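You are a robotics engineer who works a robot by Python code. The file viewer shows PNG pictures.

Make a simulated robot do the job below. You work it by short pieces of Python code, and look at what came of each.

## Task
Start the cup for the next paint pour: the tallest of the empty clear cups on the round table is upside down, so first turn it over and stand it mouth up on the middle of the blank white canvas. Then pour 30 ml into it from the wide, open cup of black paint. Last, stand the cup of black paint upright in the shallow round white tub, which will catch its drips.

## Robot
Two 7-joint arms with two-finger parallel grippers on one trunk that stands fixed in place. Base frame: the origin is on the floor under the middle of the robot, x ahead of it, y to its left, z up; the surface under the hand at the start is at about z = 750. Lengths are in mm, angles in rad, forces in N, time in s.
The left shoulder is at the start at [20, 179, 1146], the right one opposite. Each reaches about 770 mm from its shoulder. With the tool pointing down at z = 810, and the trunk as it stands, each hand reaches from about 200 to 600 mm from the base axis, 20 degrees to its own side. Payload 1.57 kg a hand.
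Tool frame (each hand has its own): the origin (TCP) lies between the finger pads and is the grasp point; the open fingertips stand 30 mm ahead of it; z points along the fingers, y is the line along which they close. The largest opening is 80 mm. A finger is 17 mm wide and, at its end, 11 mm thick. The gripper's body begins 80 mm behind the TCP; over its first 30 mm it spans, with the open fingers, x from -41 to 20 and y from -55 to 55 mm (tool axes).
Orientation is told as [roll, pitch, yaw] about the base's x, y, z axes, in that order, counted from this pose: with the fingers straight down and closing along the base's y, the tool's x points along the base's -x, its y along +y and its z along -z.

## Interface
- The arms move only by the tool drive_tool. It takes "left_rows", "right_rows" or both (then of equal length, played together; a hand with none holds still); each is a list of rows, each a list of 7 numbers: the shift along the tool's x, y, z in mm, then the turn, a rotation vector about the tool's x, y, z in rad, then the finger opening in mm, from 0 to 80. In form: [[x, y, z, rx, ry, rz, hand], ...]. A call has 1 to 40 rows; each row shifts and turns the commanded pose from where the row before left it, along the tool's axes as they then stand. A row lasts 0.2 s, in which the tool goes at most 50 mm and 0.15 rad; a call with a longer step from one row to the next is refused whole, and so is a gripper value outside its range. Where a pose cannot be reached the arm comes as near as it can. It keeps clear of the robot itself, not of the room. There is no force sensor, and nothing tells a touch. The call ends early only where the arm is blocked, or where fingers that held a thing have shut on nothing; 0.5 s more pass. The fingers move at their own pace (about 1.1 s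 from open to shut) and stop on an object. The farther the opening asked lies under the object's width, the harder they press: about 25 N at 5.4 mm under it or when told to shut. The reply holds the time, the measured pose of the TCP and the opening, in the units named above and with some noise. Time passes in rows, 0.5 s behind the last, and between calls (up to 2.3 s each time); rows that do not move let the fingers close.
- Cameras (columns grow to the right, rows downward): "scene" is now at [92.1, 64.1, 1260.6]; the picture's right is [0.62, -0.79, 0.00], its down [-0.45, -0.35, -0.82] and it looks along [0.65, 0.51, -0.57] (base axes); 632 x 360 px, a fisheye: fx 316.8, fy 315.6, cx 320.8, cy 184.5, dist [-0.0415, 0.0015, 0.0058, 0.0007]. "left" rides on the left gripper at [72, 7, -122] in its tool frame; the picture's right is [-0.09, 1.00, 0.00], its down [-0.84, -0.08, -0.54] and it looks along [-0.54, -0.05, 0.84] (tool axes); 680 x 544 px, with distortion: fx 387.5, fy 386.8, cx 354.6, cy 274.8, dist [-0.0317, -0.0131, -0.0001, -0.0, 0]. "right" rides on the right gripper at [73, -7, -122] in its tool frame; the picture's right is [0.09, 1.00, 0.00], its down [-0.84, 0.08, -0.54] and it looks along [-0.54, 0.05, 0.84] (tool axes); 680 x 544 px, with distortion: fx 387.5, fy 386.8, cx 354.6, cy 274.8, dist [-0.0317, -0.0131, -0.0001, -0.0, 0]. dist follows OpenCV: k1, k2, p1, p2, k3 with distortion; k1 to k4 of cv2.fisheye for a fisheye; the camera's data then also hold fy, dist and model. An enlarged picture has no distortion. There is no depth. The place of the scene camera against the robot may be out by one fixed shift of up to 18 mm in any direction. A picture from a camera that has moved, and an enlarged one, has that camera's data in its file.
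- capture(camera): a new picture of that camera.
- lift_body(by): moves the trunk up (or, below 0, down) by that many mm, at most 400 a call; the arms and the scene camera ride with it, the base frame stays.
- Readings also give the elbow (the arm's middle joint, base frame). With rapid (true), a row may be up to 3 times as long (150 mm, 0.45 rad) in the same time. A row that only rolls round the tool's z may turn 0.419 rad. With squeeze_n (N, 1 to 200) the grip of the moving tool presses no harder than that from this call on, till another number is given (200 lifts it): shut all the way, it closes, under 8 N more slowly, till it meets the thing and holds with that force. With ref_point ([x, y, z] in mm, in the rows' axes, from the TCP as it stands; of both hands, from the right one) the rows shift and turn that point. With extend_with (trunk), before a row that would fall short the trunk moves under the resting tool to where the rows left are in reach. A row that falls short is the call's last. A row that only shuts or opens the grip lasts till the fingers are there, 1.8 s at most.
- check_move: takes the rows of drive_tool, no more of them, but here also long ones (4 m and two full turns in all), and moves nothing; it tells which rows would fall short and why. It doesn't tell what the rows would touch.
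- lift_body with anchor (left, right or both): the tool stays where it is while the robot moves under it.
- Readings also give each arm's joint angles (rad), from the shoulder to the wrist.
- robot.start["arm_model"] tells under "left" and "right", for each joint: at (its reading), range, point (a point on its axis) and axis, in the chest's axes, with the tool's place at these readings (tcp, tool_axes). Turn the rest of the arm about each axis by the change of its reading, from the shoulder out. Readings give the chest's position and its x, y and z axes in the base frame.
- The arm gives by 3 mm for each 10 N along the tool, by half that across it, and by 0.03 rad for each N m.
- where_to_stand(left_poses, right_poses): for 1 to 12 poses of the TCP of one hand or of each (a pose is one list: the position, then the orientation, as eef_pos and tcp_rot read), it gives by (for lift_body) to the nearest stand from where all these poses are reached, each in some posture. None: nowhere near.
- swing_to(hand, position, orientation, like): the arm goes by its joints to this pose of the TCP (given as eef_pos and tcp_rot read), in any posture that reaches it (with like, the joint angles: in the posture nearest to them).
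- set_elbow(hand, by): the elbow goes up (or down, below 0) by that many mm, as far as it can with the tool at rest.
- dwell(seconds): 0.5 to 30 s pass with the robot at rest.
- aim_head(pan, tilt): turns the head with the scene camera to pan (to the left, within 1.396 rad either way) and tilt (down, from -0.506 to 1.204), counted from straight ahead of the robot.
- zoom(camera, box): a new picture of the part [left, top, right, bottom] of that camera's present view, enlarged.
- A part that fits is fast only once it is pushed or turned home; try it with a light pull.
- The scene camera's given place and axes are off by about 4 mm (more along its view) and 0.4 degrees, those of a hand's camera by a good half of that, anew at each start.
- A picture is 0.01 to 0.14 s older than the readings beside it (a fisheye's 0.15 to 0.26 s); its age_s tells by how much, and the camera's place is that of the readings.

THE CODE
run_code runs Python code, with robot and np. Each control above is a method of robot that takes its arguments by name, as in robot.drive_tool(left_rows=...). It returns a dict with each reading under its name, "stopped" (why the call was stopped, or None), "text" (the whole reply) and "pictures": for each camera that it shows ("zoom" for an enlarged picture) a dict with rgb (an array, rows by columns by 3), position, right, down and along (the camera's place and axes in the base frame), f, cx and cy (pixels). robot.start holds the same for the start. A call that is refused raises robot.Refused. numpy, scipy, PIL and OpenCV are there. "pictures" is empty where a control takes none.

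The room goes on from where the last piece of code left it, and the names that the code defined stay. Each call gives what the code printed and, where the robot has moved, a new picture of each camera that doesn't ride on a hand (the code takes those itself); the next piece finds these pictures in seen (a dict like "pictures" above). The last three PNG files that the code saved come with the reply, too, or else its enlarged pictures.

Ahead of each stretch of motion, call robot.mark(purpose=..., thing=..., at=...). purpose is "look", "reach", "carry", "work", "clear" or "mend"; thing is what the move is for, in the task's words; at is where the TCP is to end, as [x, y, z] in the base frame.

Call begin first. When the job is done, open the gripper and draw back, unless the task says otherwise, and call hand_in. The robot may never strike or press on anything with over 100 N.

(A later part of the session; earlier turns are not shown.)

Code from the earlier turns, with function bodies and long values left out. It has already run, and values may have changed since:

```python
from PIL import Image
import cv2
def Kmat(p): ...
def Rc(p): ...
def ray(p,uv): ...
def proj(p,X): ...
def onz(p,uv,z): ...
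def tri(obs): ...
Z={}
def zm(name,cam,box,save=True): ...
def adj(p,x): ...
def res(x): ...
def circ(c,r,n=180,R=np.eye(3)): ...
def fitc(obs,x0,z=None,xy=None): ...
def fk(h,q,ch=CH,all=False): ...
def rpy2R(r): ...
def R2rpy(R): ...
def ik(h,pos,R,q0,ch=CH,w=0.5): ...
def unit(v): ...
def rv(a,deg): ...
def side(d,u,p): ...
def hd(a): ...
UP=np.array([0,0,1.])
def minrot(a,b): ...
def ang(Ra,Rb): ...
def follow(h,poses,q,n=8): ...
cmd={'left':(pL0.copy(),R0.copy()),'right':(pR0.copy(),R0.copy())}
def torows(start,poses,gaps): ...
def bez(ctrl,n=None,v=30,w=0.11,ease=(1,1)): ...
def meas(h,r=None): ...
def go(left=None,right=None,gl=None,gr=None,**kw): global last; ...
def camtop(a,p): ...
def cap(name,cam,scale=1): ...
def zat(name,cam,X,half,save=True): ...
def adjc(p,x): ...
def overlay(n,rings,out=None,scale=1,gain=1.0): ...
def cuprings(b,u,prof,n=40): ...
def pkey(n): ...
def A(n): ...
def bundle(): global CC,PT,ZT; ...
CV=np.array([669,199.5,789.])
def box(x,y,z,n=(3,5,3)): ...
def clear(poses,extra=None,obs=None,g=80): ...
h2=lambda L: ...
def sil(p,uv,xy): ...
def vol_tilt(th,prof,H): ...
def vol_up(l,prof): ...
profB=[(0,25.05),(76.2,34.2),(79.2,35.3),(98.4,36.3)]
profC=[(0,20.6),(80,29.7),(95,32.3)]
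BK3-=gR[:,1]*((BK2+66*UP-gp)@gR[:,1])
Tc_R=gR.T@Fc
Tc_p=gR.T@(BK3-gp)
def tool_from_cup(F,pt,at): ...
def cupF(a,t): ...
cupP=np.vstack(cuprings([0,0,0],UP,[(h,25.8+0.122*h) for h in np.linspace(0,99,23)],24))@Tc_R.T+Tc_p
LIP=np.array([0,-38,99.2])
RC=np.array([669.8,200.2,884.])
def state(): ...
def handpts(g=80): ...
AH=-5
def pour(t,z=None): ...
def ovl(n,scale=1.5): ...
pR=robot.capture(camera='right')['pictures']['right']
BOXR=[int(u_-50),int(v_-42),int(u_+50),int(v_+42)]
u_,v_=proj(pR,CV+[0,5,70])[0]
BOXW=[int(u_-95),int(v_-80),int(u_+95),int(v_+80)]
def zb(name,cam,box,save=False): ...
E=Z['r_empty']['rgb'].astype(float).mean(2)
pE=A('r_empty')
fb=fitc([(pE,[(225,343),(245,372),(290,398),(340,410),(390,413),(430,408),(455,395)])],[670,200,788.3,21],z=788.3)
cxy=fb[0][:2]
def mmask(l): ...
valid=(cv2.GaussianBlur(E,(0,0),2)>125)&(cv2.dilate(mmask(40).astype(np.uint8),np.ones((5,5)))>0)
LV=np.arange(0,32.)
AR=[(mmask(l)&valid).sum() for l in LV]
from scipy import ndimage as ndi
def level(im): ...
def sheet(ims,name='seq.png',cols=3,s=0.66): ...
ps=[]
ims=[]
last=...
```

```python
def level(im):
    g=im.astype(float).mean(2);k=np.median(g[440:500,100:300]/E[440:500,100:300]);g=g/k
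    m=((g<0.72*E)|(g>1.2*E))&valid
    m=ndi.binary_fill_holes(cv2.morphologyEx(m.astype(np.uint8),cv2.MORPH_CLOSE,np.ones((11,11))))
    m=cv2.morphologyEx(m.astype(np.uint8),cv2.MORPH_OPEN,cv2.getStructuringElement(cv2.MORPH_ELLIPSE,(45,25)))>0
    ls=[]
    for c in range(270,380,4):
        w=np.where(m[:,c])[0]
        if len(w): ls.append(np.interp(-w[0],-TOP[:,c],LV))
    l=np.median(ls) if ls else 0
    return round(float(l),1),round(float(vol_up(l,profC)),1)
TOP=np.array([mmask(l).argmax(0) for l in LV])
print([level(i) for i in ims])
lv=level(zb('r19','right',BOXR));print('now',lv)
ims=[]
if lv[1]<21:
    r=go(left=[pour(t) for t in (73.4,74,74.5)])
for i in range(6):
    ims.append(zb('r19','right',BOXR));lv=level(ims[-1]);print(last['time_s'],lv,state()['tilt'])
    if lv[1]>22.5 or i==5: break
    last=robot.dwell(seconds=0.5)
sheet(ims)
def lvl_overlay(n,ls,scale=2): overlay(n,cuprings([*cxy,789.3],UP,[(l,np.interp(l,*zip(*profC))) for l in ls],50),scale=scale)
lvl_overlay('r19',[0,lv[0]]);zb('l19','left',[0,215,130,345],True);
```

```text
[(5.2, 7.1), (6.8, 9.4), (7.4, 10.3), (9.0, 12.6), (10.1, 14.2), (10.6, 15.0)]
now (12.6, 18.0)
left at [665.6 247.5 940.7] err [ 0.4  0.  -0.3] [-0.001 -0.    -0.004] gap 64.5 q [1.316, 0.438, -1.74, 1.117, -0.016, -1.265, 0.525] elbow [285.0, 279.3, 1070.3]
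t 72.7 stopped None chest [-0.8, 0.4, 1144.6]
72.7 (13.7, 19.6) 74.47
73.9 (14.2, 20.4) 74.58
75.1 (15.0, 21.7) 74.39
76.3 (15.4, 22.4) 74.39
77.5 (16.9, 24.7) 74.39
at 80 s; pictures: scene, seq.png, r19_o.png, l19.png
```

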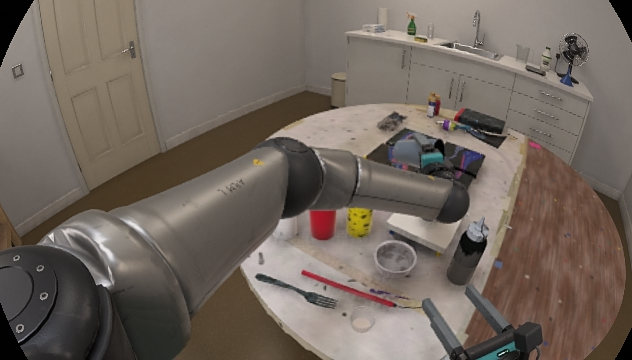

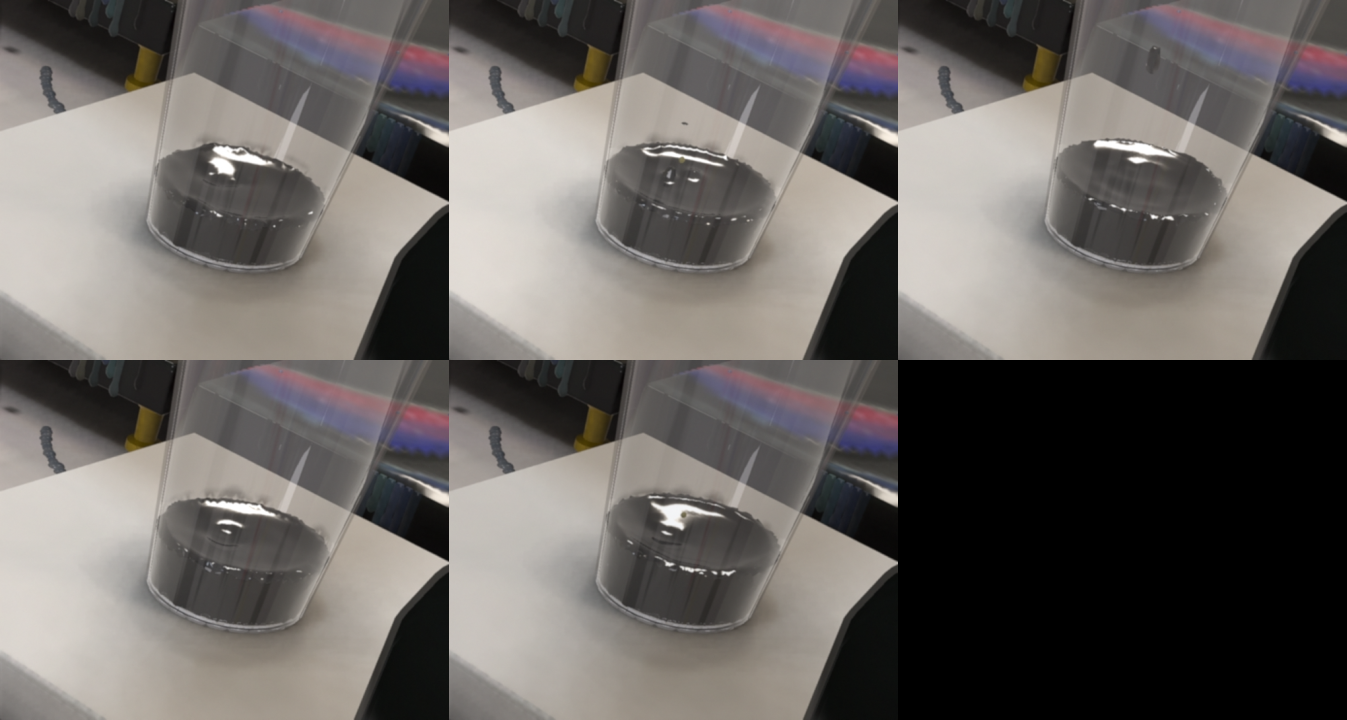

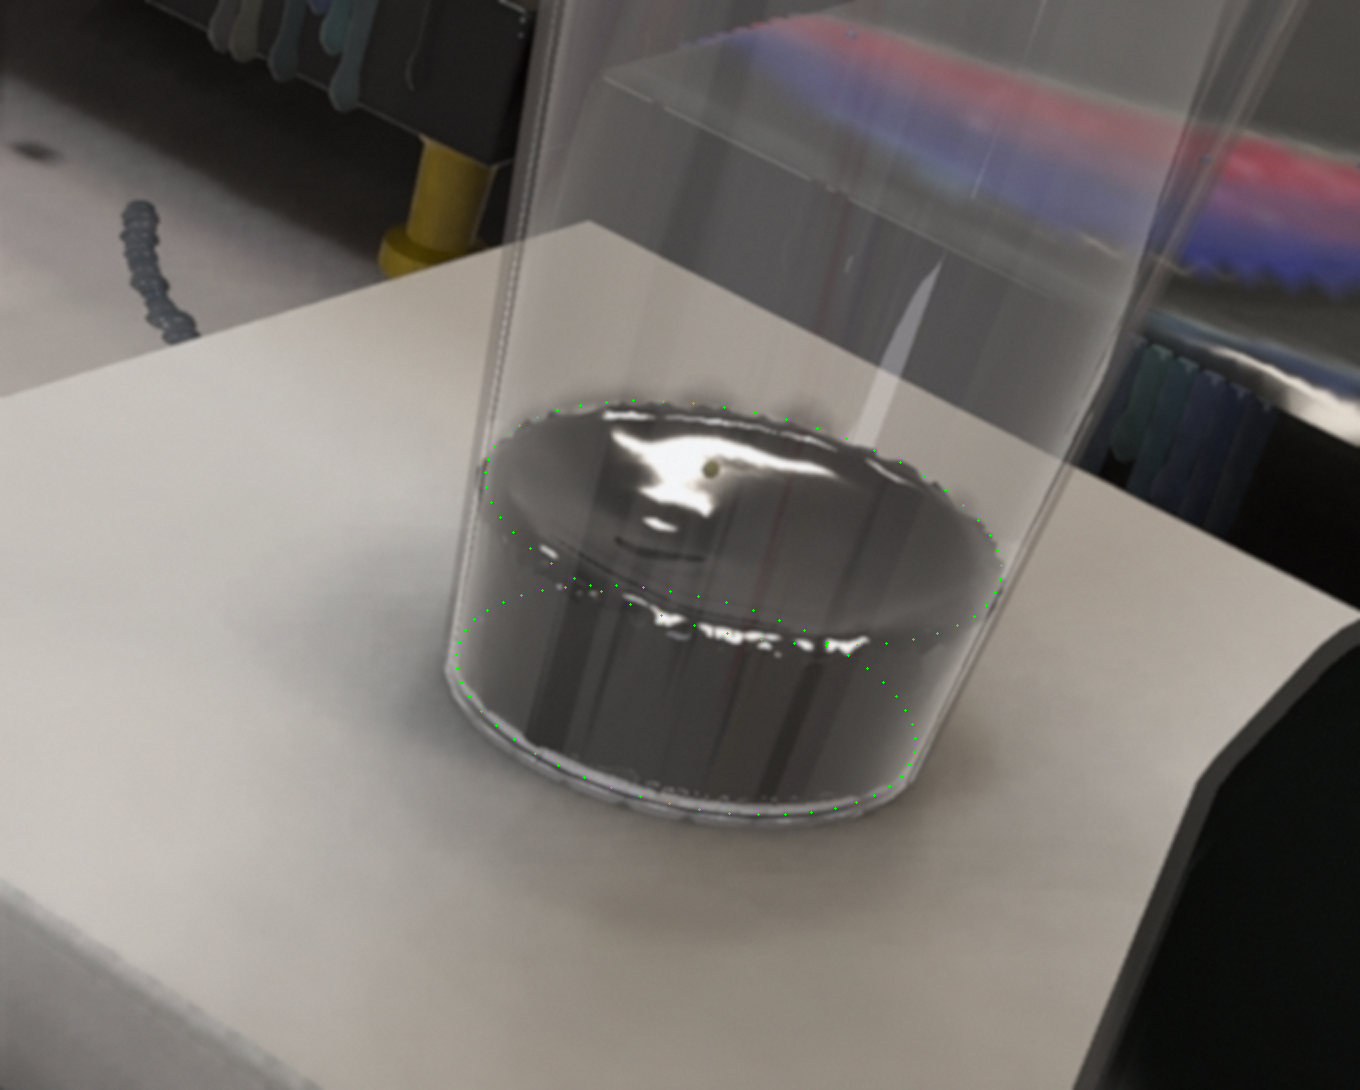

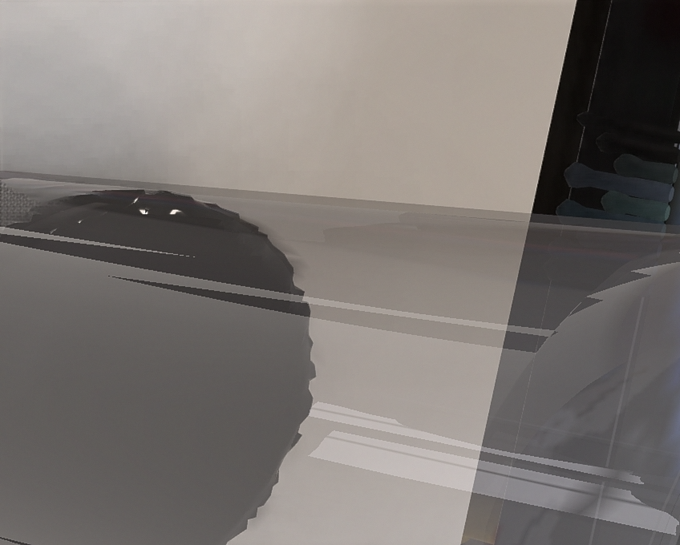

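```python
back=[pour(t) for t in (72,67,61,55,49,44,41,40)]
print(clear(back,cupP,g=66))
ims=[];hist=[]
for i in range(16):
    ims.append(zb('r20','right',BOXR));lv=level(ims[-1]);hist.append(lv[1]);print(last['time_s'],lv)
    est=hist[-1] if len(hist)<2 else (hist[-1]+hist[-2])/2+0.3
    if est>=29.9: break
    last=robot.dwell(seconds=0.5)
robot.mark(purpose='work',thing='cup of black paint',at=back[-1][0].tolist())
r=go(left=back);print(state())
lv=level(zb('r21','right',BOXR));print(lv);lvl_overlay('r21',[0,lv[0]],1.5)
zat('r21w','right',CV+[0,10,100],85);cap('l21','left',1.5);
```

```text
{'white': (166, 7), 'red': (85, 7), 'yellow': (29, 7), 'blue': (219, 7), 'blackb': (20, 0), 'small': (185, 0), 'tub': (115, 0), 'recv': (3, 7), 'Rhand': (88, 0)}
77.5 (17.8, 26.2)
83.4 (17.8, 26.1)
84.6 (18.0, 26.5)
85.8 (19.0, 28.1)
87.1 (18.8, 27.8)
88.3 (19.2, 28.4)
89.5 (19.3, 28.6)
90.8 (19.3, 28.5)
92.2 (19.1, 28.2)
93.5 (19.1, 28.2)
94.7 (19.2, 28.4)
95.9 (19.0, 28.1)
97.2 (19.2, 28.4)
98.4 (19.1, 28.2)
99.6 (19.0, 28.1)
100.9 (19.0, 28.1)
left at [668.6 256.1 934.7] err [ 2.7  1.7 -0.1] [0.003 0.    0.005] gap 64.8 q [1.323, 0.59, -1.517, 1.223, 0.342, -1.045, 0.611] elbow [269.6, 318.6, 1084.4]
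t 104.2 stopped None chest [-0.8, 0.4, 1144.4]
{'tilt': np.float64(40.19), 'lip': array([672.8, 202.4, 938.8]), 'base': array([680.5, 295.1, 887.5])}
(19.3, 28.6)
at 106 s; pictures: scene, r21_o.png, r21w.png, l21.png
```

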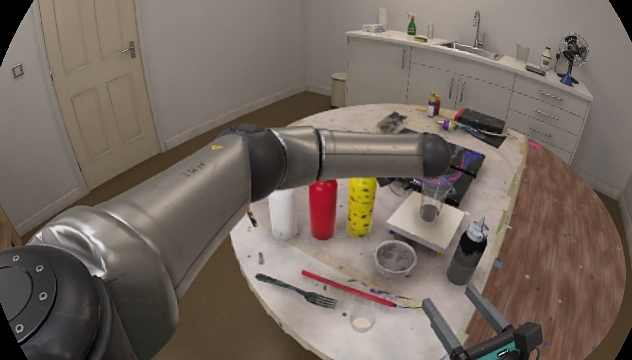

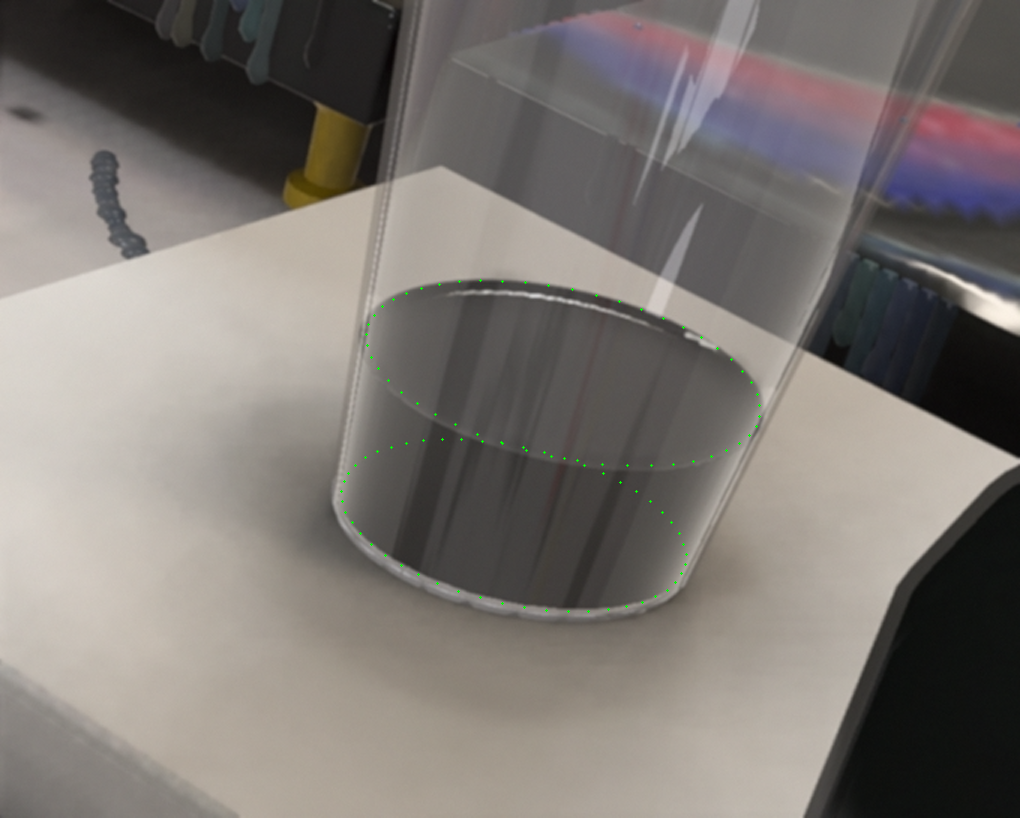

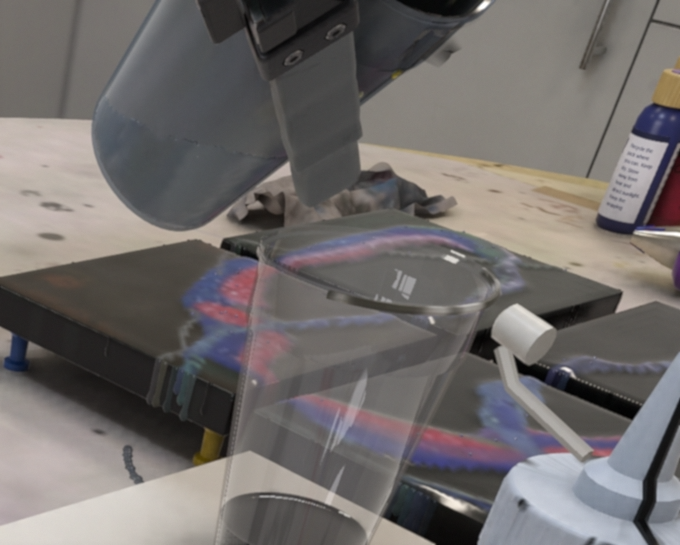

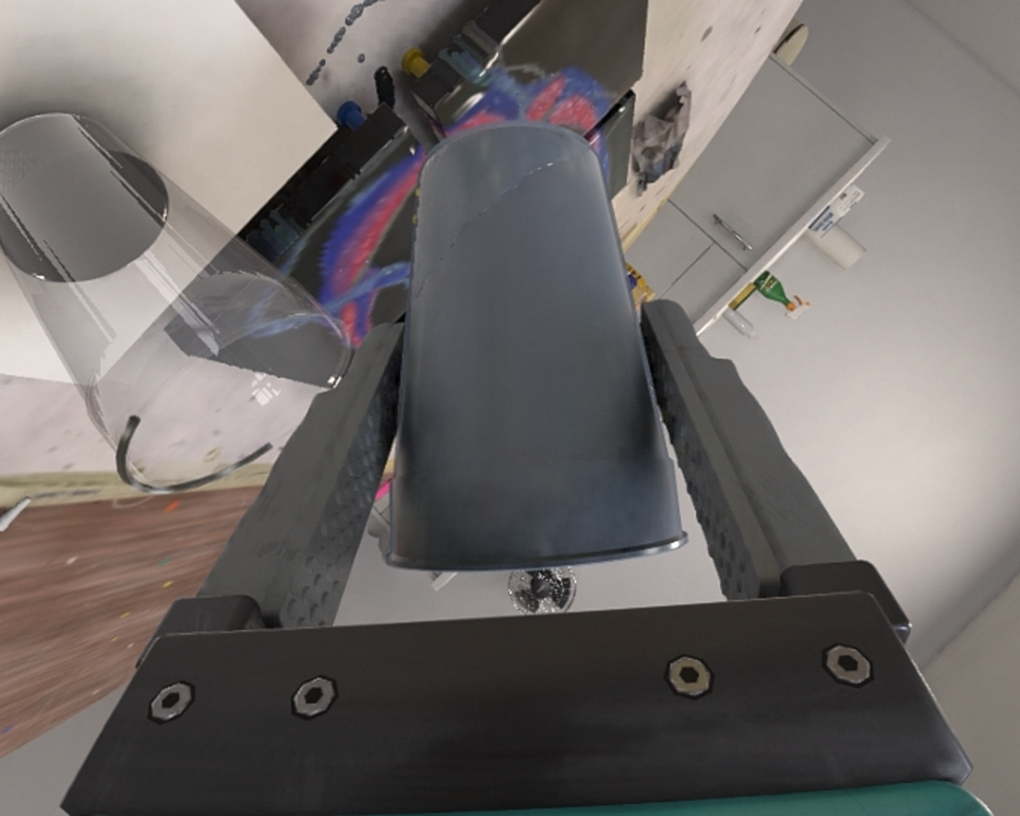

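```python
zb('l22','left',[0,65,125,200]);Image.fromarray(Z['l22']['rgb']).resize((1360,1090),Image.LANCZOS).save('l22.png')
zat('r22','right',CV+[0,0,12],32,False);Image.fromarray(Z['r22']['rgb']).resize((1360,1090),Image.LANCZOS).save('r22.png')
zb('l22s','left',[255,70,435,220]);Image.fromarray(Z['l22s']['rgb']).resize((1360,1090),Image.LANCZOS).save('l22s.png')
zat('s22','scene',CV+[0,0,20],25,False);print(Z['r22']['f'],Z['l22']['f'])
```

```text
3224.1 1427.1
at 106 s; pictures: l22.png, r22.png, l22s.png
```

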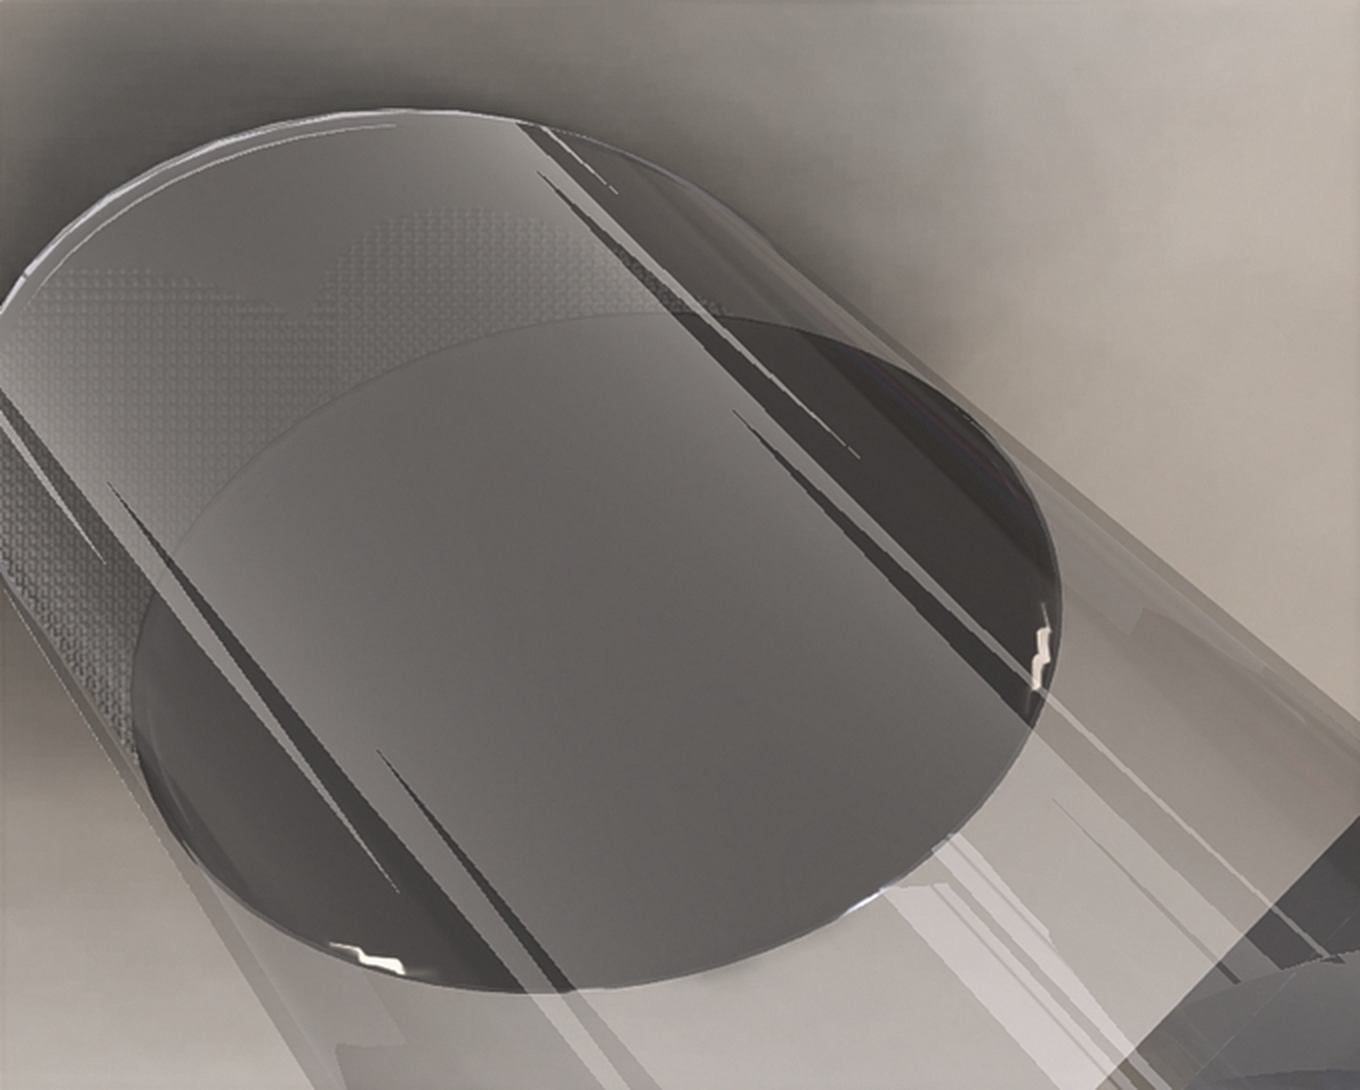

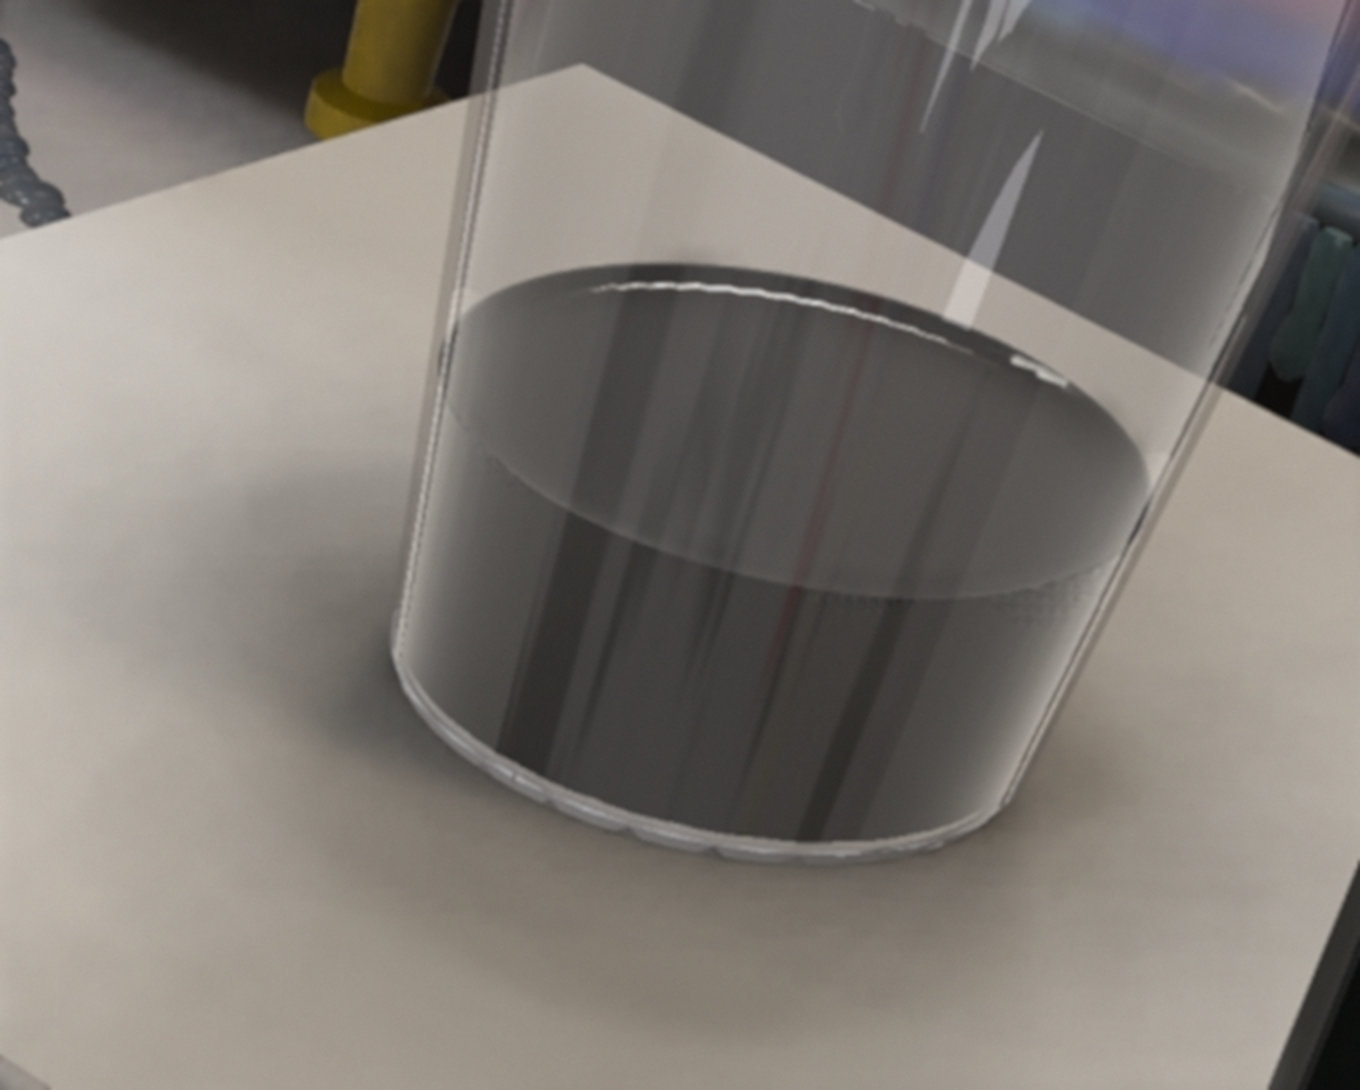

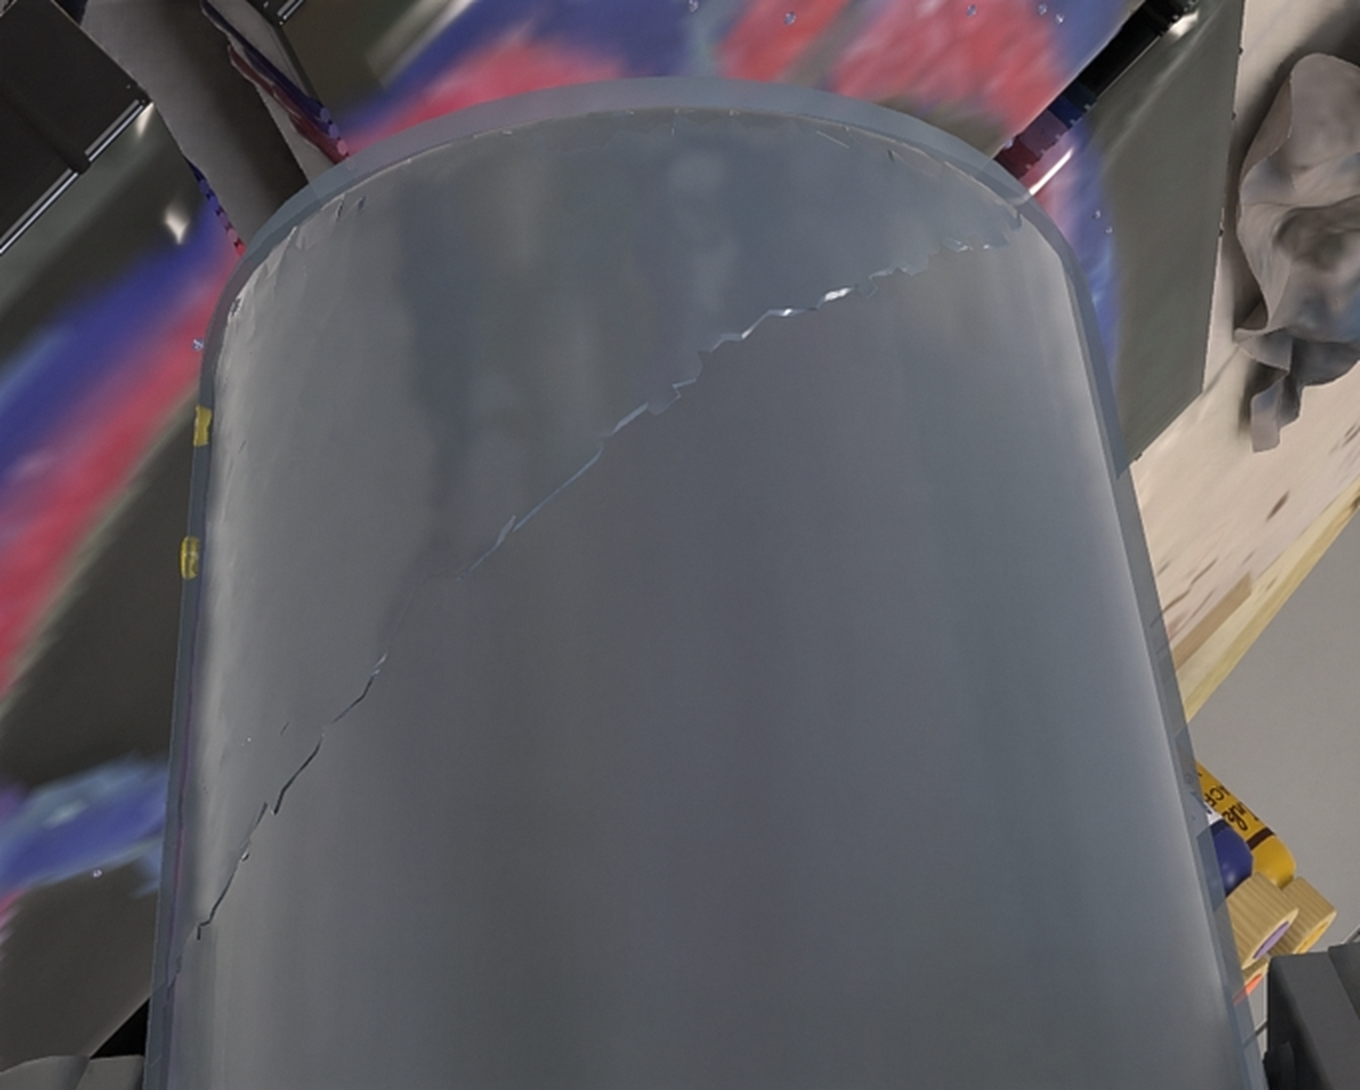

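```python
oL=(A('l22'),h2([(133,690),(165,570),(260,445),(400,356),(560,316),(680,313),(800,328),(930,385),(1020,470),(1063,600),(1035,725),(950,835),(800,933),(575,992),(450,988),(300,944),(190,855)]))
oR=(A('r22'),h2([(441,360),(480,302),(560,272),(680,262),(800,276),(950,317),(1070,378),(1140,450),(1150,500),(1080,574),(950,599),(800,587),(640,541),(520,474)]))
f=fitc([oL,oR],[670,200,808,23]);print(f)
fl=fitc([oL],[670,200,808,23],z=f[0][2]);fr=fitc([oR],[670,200,808,23],z=f[0][2]);print(fl,fr)
print('floor R',fitc([(A('r22'),h2([(412,665),(450,715),(500,752),(600,798),(700,826),(800,841),(900,838),(960,825),(995,803)]))],[670,200,789,20.6],xy=fr[0][:2]))
print('outer R',fitc([(A('r22'),h2([(393,660),(440,738),(520,792),(600,827),(700,855),(800,865),(900,859),(960,840),(1008,806)]))],[670,200,789,20.6],xy=fr[0][:2]))
print('floor L',fitc([(A('l22'),h2([(30,302),(100,226),(200,167),(300,135),(395,125)]))],[670,200,789,20.6],xy=fl[0][:2]))
def srcvol(n,pts,tilt):
    # cup is fixed in the hand camera: use the grasp picture's camera pose
    p=dict(Z[n]);q=A('l15')
    for k in ('position','right','down','along'): p[k]=q[k]
    g=Rc(q).T@Rc(A(n))@UP;zs=[]
    for d in ray(p,pts):
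        t=np.linspace(60,200,3000);X=p['position']+t[:,None]*d-(BK3+[0,0,0.6])
        i=np.argmax(np.hypot(X[:,0],X[:,1])<np.interp(X[:,2],*zip(*profB)))
        if i: zs.append(X[i]@g)
    G=np.mgrid[-37:37:0.5,-37:37:0.5,0.25:98:0.5].reshape(3,-1).T
    m=np.hypot(G[:,0],G[:,1])<np.interp(G[:,2],*zip(*profB));G=G[m]
    return np.round(zs,1),[round((G@g<np.median(zs)-k).sum()*0.125/1000,1) for k in (0,1)]
print(srcvol('l22s',h2([(950,247),(840,293),(750,330),(655,405),(560,485),(470,570),(375,678),(285,795)]),40))
print(srcvol('l16',np.array([(553,174),(515,213),(490,250),(460,308),(435,350)])/1.5,56))
print(srcvol('l15',np.array([(445,258),(490,246),(540,243),(590,249)])/1.5,0))
print(srcvol('l22s',h2([(680,112),(500,135),(850,130)]),0))
```

```text
(array([668.9, 200.5, 808.9,  23.4]), np.float64(0.9))
(array([667.8, 201.1, 808.9,  23.2]), np.float64(0.12)) (array([670.1, 199.6, 808.9,  23.5]), np.float64(0.14))
floor R (array([670.1, 199.6, 790.7,  21.5]), np.float64(0.11))
outer R (array([670.1, 199.6, 788.8,  21.3]), np.float64(0.1))
floor L (array([667.8, 201.1, 789.4,  20.1]), np.float64(0.02))
(array([13.1, 12.5, 11.5, 11.4, 11.1, 10.8, 10.7, 10.5]), [np.float64(34.2), np.float64(31.5)])
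(array([14.4, 12.6, 12.4, 13.2, 12.4]), [np.float64(59.2), np.float64(55.2)])
(array([28.2, 28.2, 28.5, 28.8]), [np.float64(64.2), np.float64(61.7)])
(array([ 0.7, -5.1,  6.2]), [np.float64(11.1), np.float64(9.6)])
at 106 s; pictures: none, as the robot has not moved
```

```python
lipat=RC+2*np.cross(UP,hd(AH))
def pour(t,z=None):
    z=np.interp(t,[40,55,62,66,72,80],[58,44,38,35,32,30]) if z is None else z
    return tool_from_cup(cupF(AH,t),LIP,lipat+z*UP)
fw=[pour(t) for t in (42,46,51,56,61,66,70,73,74.8,75.7)]
back=[pour(t) for t in (73.5,69,63,57,53,51,50)]
print(clear(fw,cupP,g=66))
robot.mark(purpose='work',thing='cup of black paint',at=fw[-1][0].tolist())
r=go(left=fw);th=75.7;ims=[];hist=[];since=0
for i in range(22):
    ims.append(zb('r23','right',BOXR));lv=level(ims[-1]);hist.append(lv[1]);print(last['time_s'],lv,state()['tilt']);since+=1
    est=np.mean(hist[-2:])
    if est>=30.7 or hist[-1]>=31.6: break
    if since>=4 and hist[-1]-hist[-4]<0.6 and th<77.5:
        th+=0.5;since=0;go(left=[pour(th-.25),pour(th)])
    else: last=robot.dwell(seconds=0.5)
r=go(left=back);print(state())
last=robot.dwell(seconds=1.0)
lv=level(zb('r24','right',BOXR));print(lv);lvl_overlay('r24',[0,lv[0]],1.5)
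zat('r24w','right',CV+[0,10,100],85);cap('l24','left',1.5);
```

```text
{'white': (166, 0), 'red': (86, 0), 'yellow': (28, 0), 'blue': (219, 0), 'blackb': (21, 7), 'small': (180, 9), 'tub': (115, 9), 'recv': (7, 0), 'Rhand': (84, 9)}
left at [666.3 249.9 942.7] err [1.  1.5 0.1] [-0.004 -0.004  0.001] gap 64.8 q [1.306, 0.436, -1.721, 1.114, -0.04, -1.269, 0.51] elbow [287.5, 279.4, 1066.8]
t 108.6 stopped None chest [-0.7, 0.3, 1144.4]
108.6 (19.5, 28.9) 75.49
109.8 (19.5, 28.9) 75.49
111.1 (19.5, 28.9) 75.49
112.3 (19.8, 29.4) 75.49
left at [666.5 246.9 941.2] err [ 1.2 -1.3 -1.7] [-0.001 -0.003 -0.   ] gap 64.4 q [1.304, 0.433, -1.726, 1.11, -0.047, -1.274, 0.506] elbow [285.3, 275.7, 1067.1]
t 113.9 stopped None chest [-0.8, 0.3, 1144.4]
113.9 (20.4, 30.3) 76.14
115.1 (20.7, 30.8) 76.23
116.3 (21.2, 31.6) 76.23
left at [665.  256.7 938.3] err [-1.   0.9  0.6] [-0.001 -0.     0.001] gap 64.4 q [1.312, 0.559, -1.55, 1.218, 0.22, -1.117, 0.583] elbow [273.3, 309.7, 1079.1]
t 118.7 stopped None chest [-0.8, 0.3, 1144.8]
{'tilt': np.float64(49.94), 'lip': array([669.1, 203.1, 933.3]), 'base': array([677.7, 303.1, 898.5])}
(21.8, 32.8)
at 120 s; pictures: scene, r24_o.png, r24w.png, l24.png
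```

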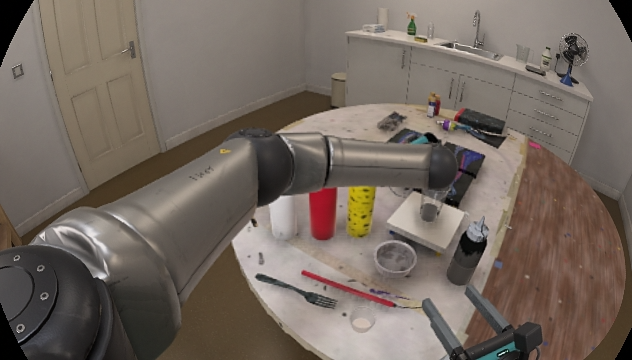

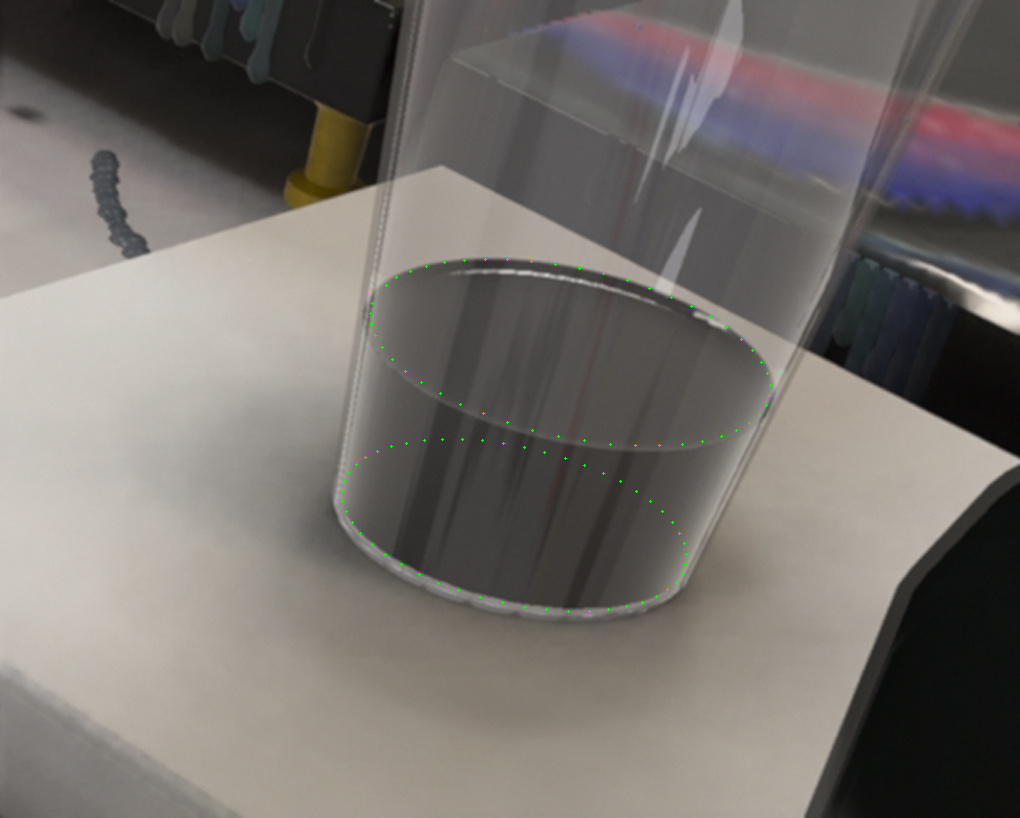

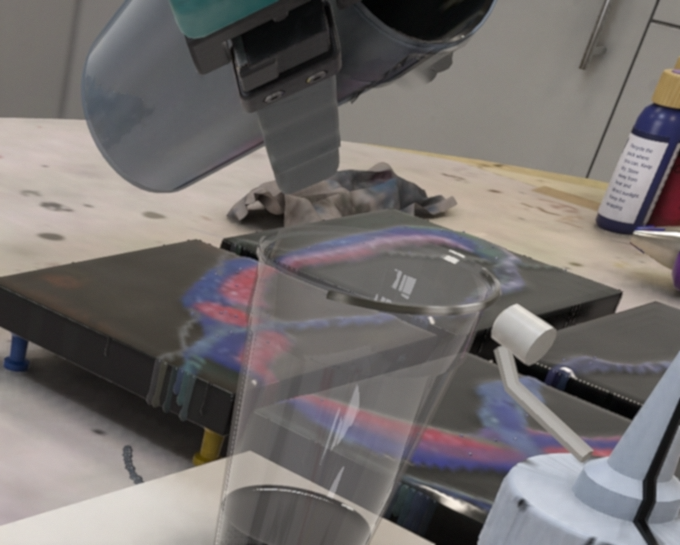

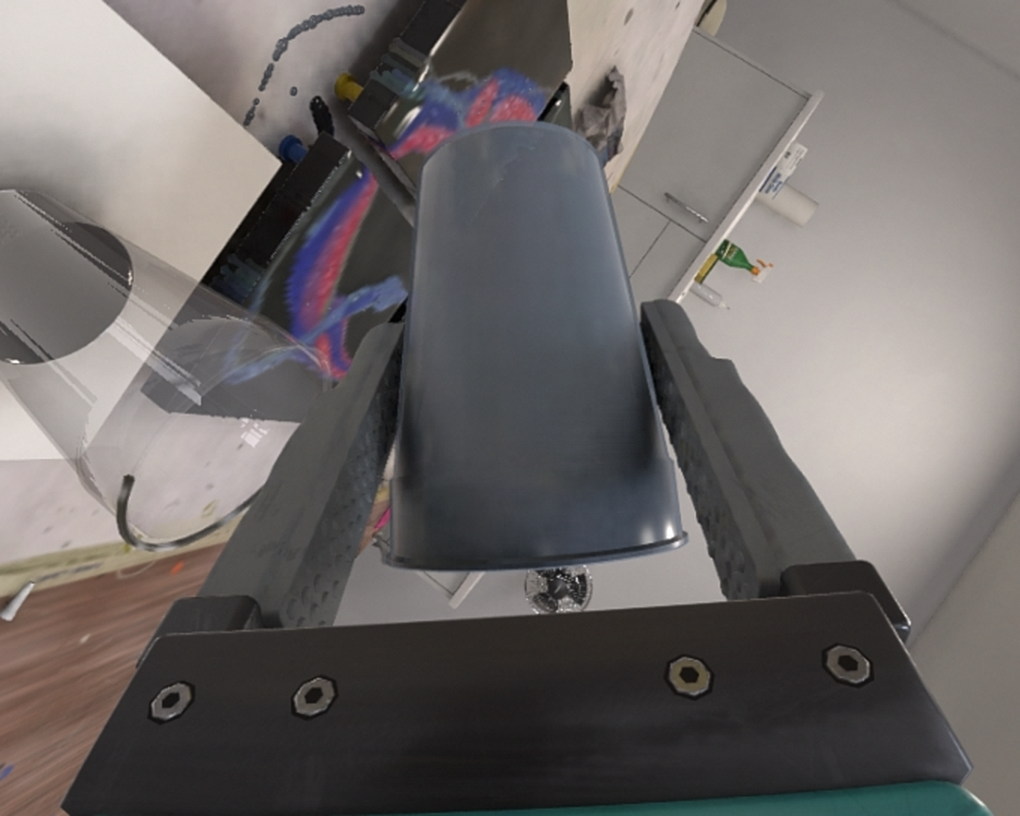

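```python
TUB=np.array([518.5,209,753.5])
FT=cupF(-4,0)
def tubpose(dz,d=(0,0)): return tool_from_cup(FT,[0,0,0],TUB+[d[0],d[1],dz])
ctrl=[cmd['left'],(np.array([640,238,995.]),cupF(-5,18)@Tc_R.T),tubpose(150,(10,5)),tubpose(38)]
pl=bez(ctrl,v=22,w=0.11,ease=(1.2,1.2))
c=clear(pl,cupP,g=66);print(len(pl),c,clear([tubpose(0)],g=80))
ok=robot.check_move(left_rows=torows(cmd['left'],pl+[tubpose(0)],0))['text'];print(ok)
if ok.startswith('every row') and c['recv'][0]>=7 and c['yellow'][0]>=18:
    robot.mark(purpose='carry',thing='cup of black paint',at=tubpose(0)[0].tolist())
    r=go(left=pl);print(state())
    cap('l25','left',1.5);zat('r25z','right',TUB+[0,0,45],85);zat('s25z','scene',CV+[-40,0,10],48)
```

```text
17 {'white': (159, 16), 'red': (89, 0), 'yellow': (32, 0), 'blue': (222, 0), 'blackb': (55, 0), 'small': (63, 16), 'tub': (8, 16), 'recv': (10, 0), 'Rhand': (71, 16)} {'white': (159, 0), 'red': (95, 0), 'yellow': (45, 0), 'blue': (230, 0), 'blackb': (54, 0), 'small': (25, 0), 'tub': (6, 0), 'recv': (103, 0), 'Rhand': (73, 0)}
every row is in reach
left at [511.1 209.3 853. ] err [ 1.2 -0.3 -0.3] [ 0.    -0.004  0.003] gap 64.4 q [0.93, 1.011, -1.328, 1.922, 0.34, -0.906, 1.196] elbow [166.6, 410.9, 1043.3]
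t 123.7 stopped None chest [-0.7, 0.3, 1144.9]
{'tilt': np.float64(0.23), 'lip': array([517. , 170.8, 890.4]), 'base': array([520. , 208.8, 791.2])}
at 124 s; pictures: scene, l25.png, r25z.png, s25z.png
```

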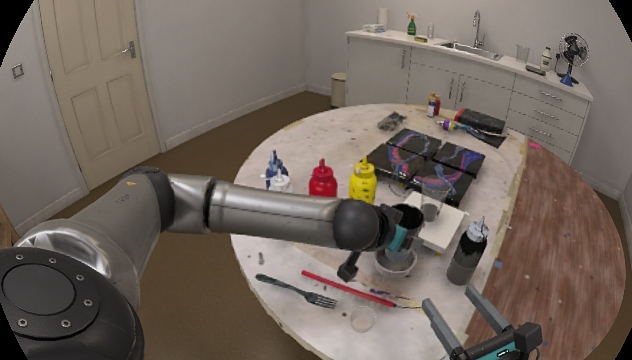

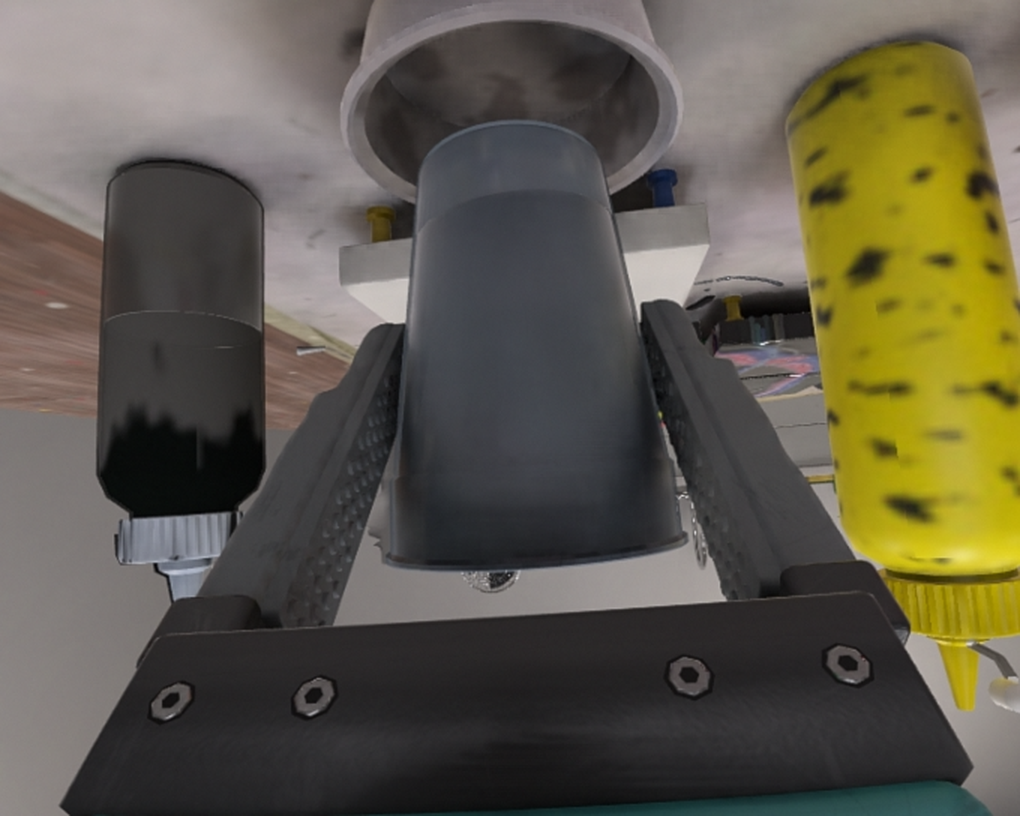

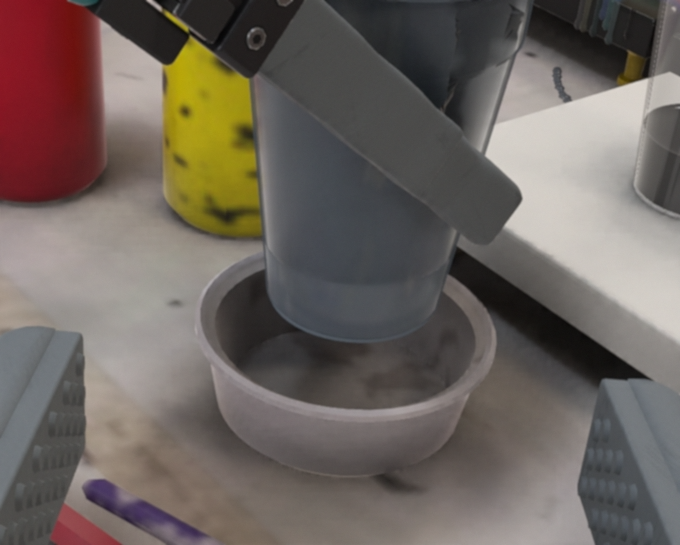

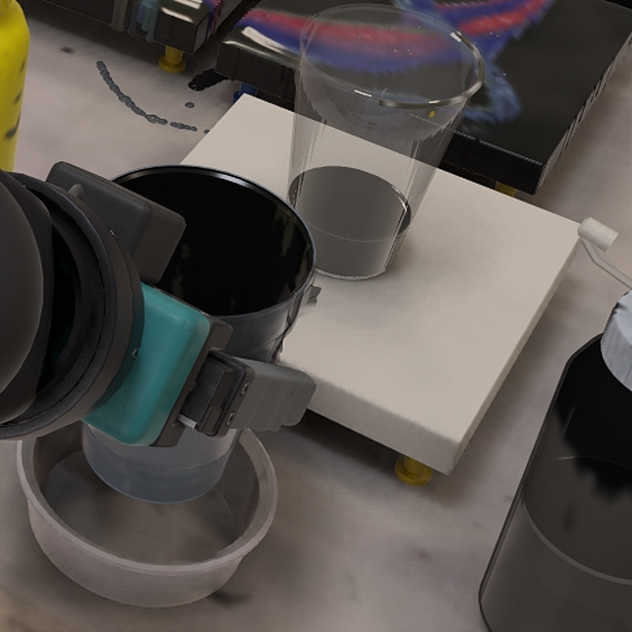

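```python
zat('l25z','left',TUB+[0,0,42],125,False);Image.fromarray(Z['l25z']['rgb']).resize((1360,1090),Image.LANCZOS).save('l25z.png')
tr=fitc([(A('l25'),np.array([(341,115),(360,60),(410,22),(480,2),(600,15),(660,52),(684,105),(665,153),(625,186),(390,192),(355,157)])/1.5),(A('r25z'),[(194,325),(215,280),(255,255),(220,368),(290,410),(370,422),(440,410),(485,375),(496,342),(475,298)])],[518,209,781,46]);print(tr)
xy=tr[0][:2]
print('floor',fitc([(A('r25z'),[(240,366),(260,345),(295,333)]),(A('s25z'),[(42,485),(55,463),(82,450),(234,520)])],[518,209,755,35],xy=xy))
print('outer',fitc([(A('r25z'),[(222,418),(250,448),(300,470),(350,477),(400,468),(445,445)]),(A('s25z'),[(45,560),(80,590),(120,604),(160,607),(200,598)])],[518,209,751,38],xy=xy))
print(srcvol('l25',np.array([(445,211),(490,194),(540,191),(580,196)])/1.5,0),srcvol('l15',np.array([(445,258),(490,246),(540,243),(590,249)])/1.5,0))
```

```text
(array([518.5, 208.7, 780.4,  46.3]), np.float64(0.66))
floor (array([518.5, 208.7, 754.1,  36. ]), np.float64(0.67))
outer (array([518.5, 208.7, 754.2,  39.6]), np.float64(0.64))
(array([16. , 15.2, 15.3, 15.1]), [np.float64(32.2), np.float64(30.0)]) (array([28.2, 28.2, 28.5, 28.8]), [np.float64(64.2), np.float64(61.7)])
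at 124 s; pictures: l25z.png
```

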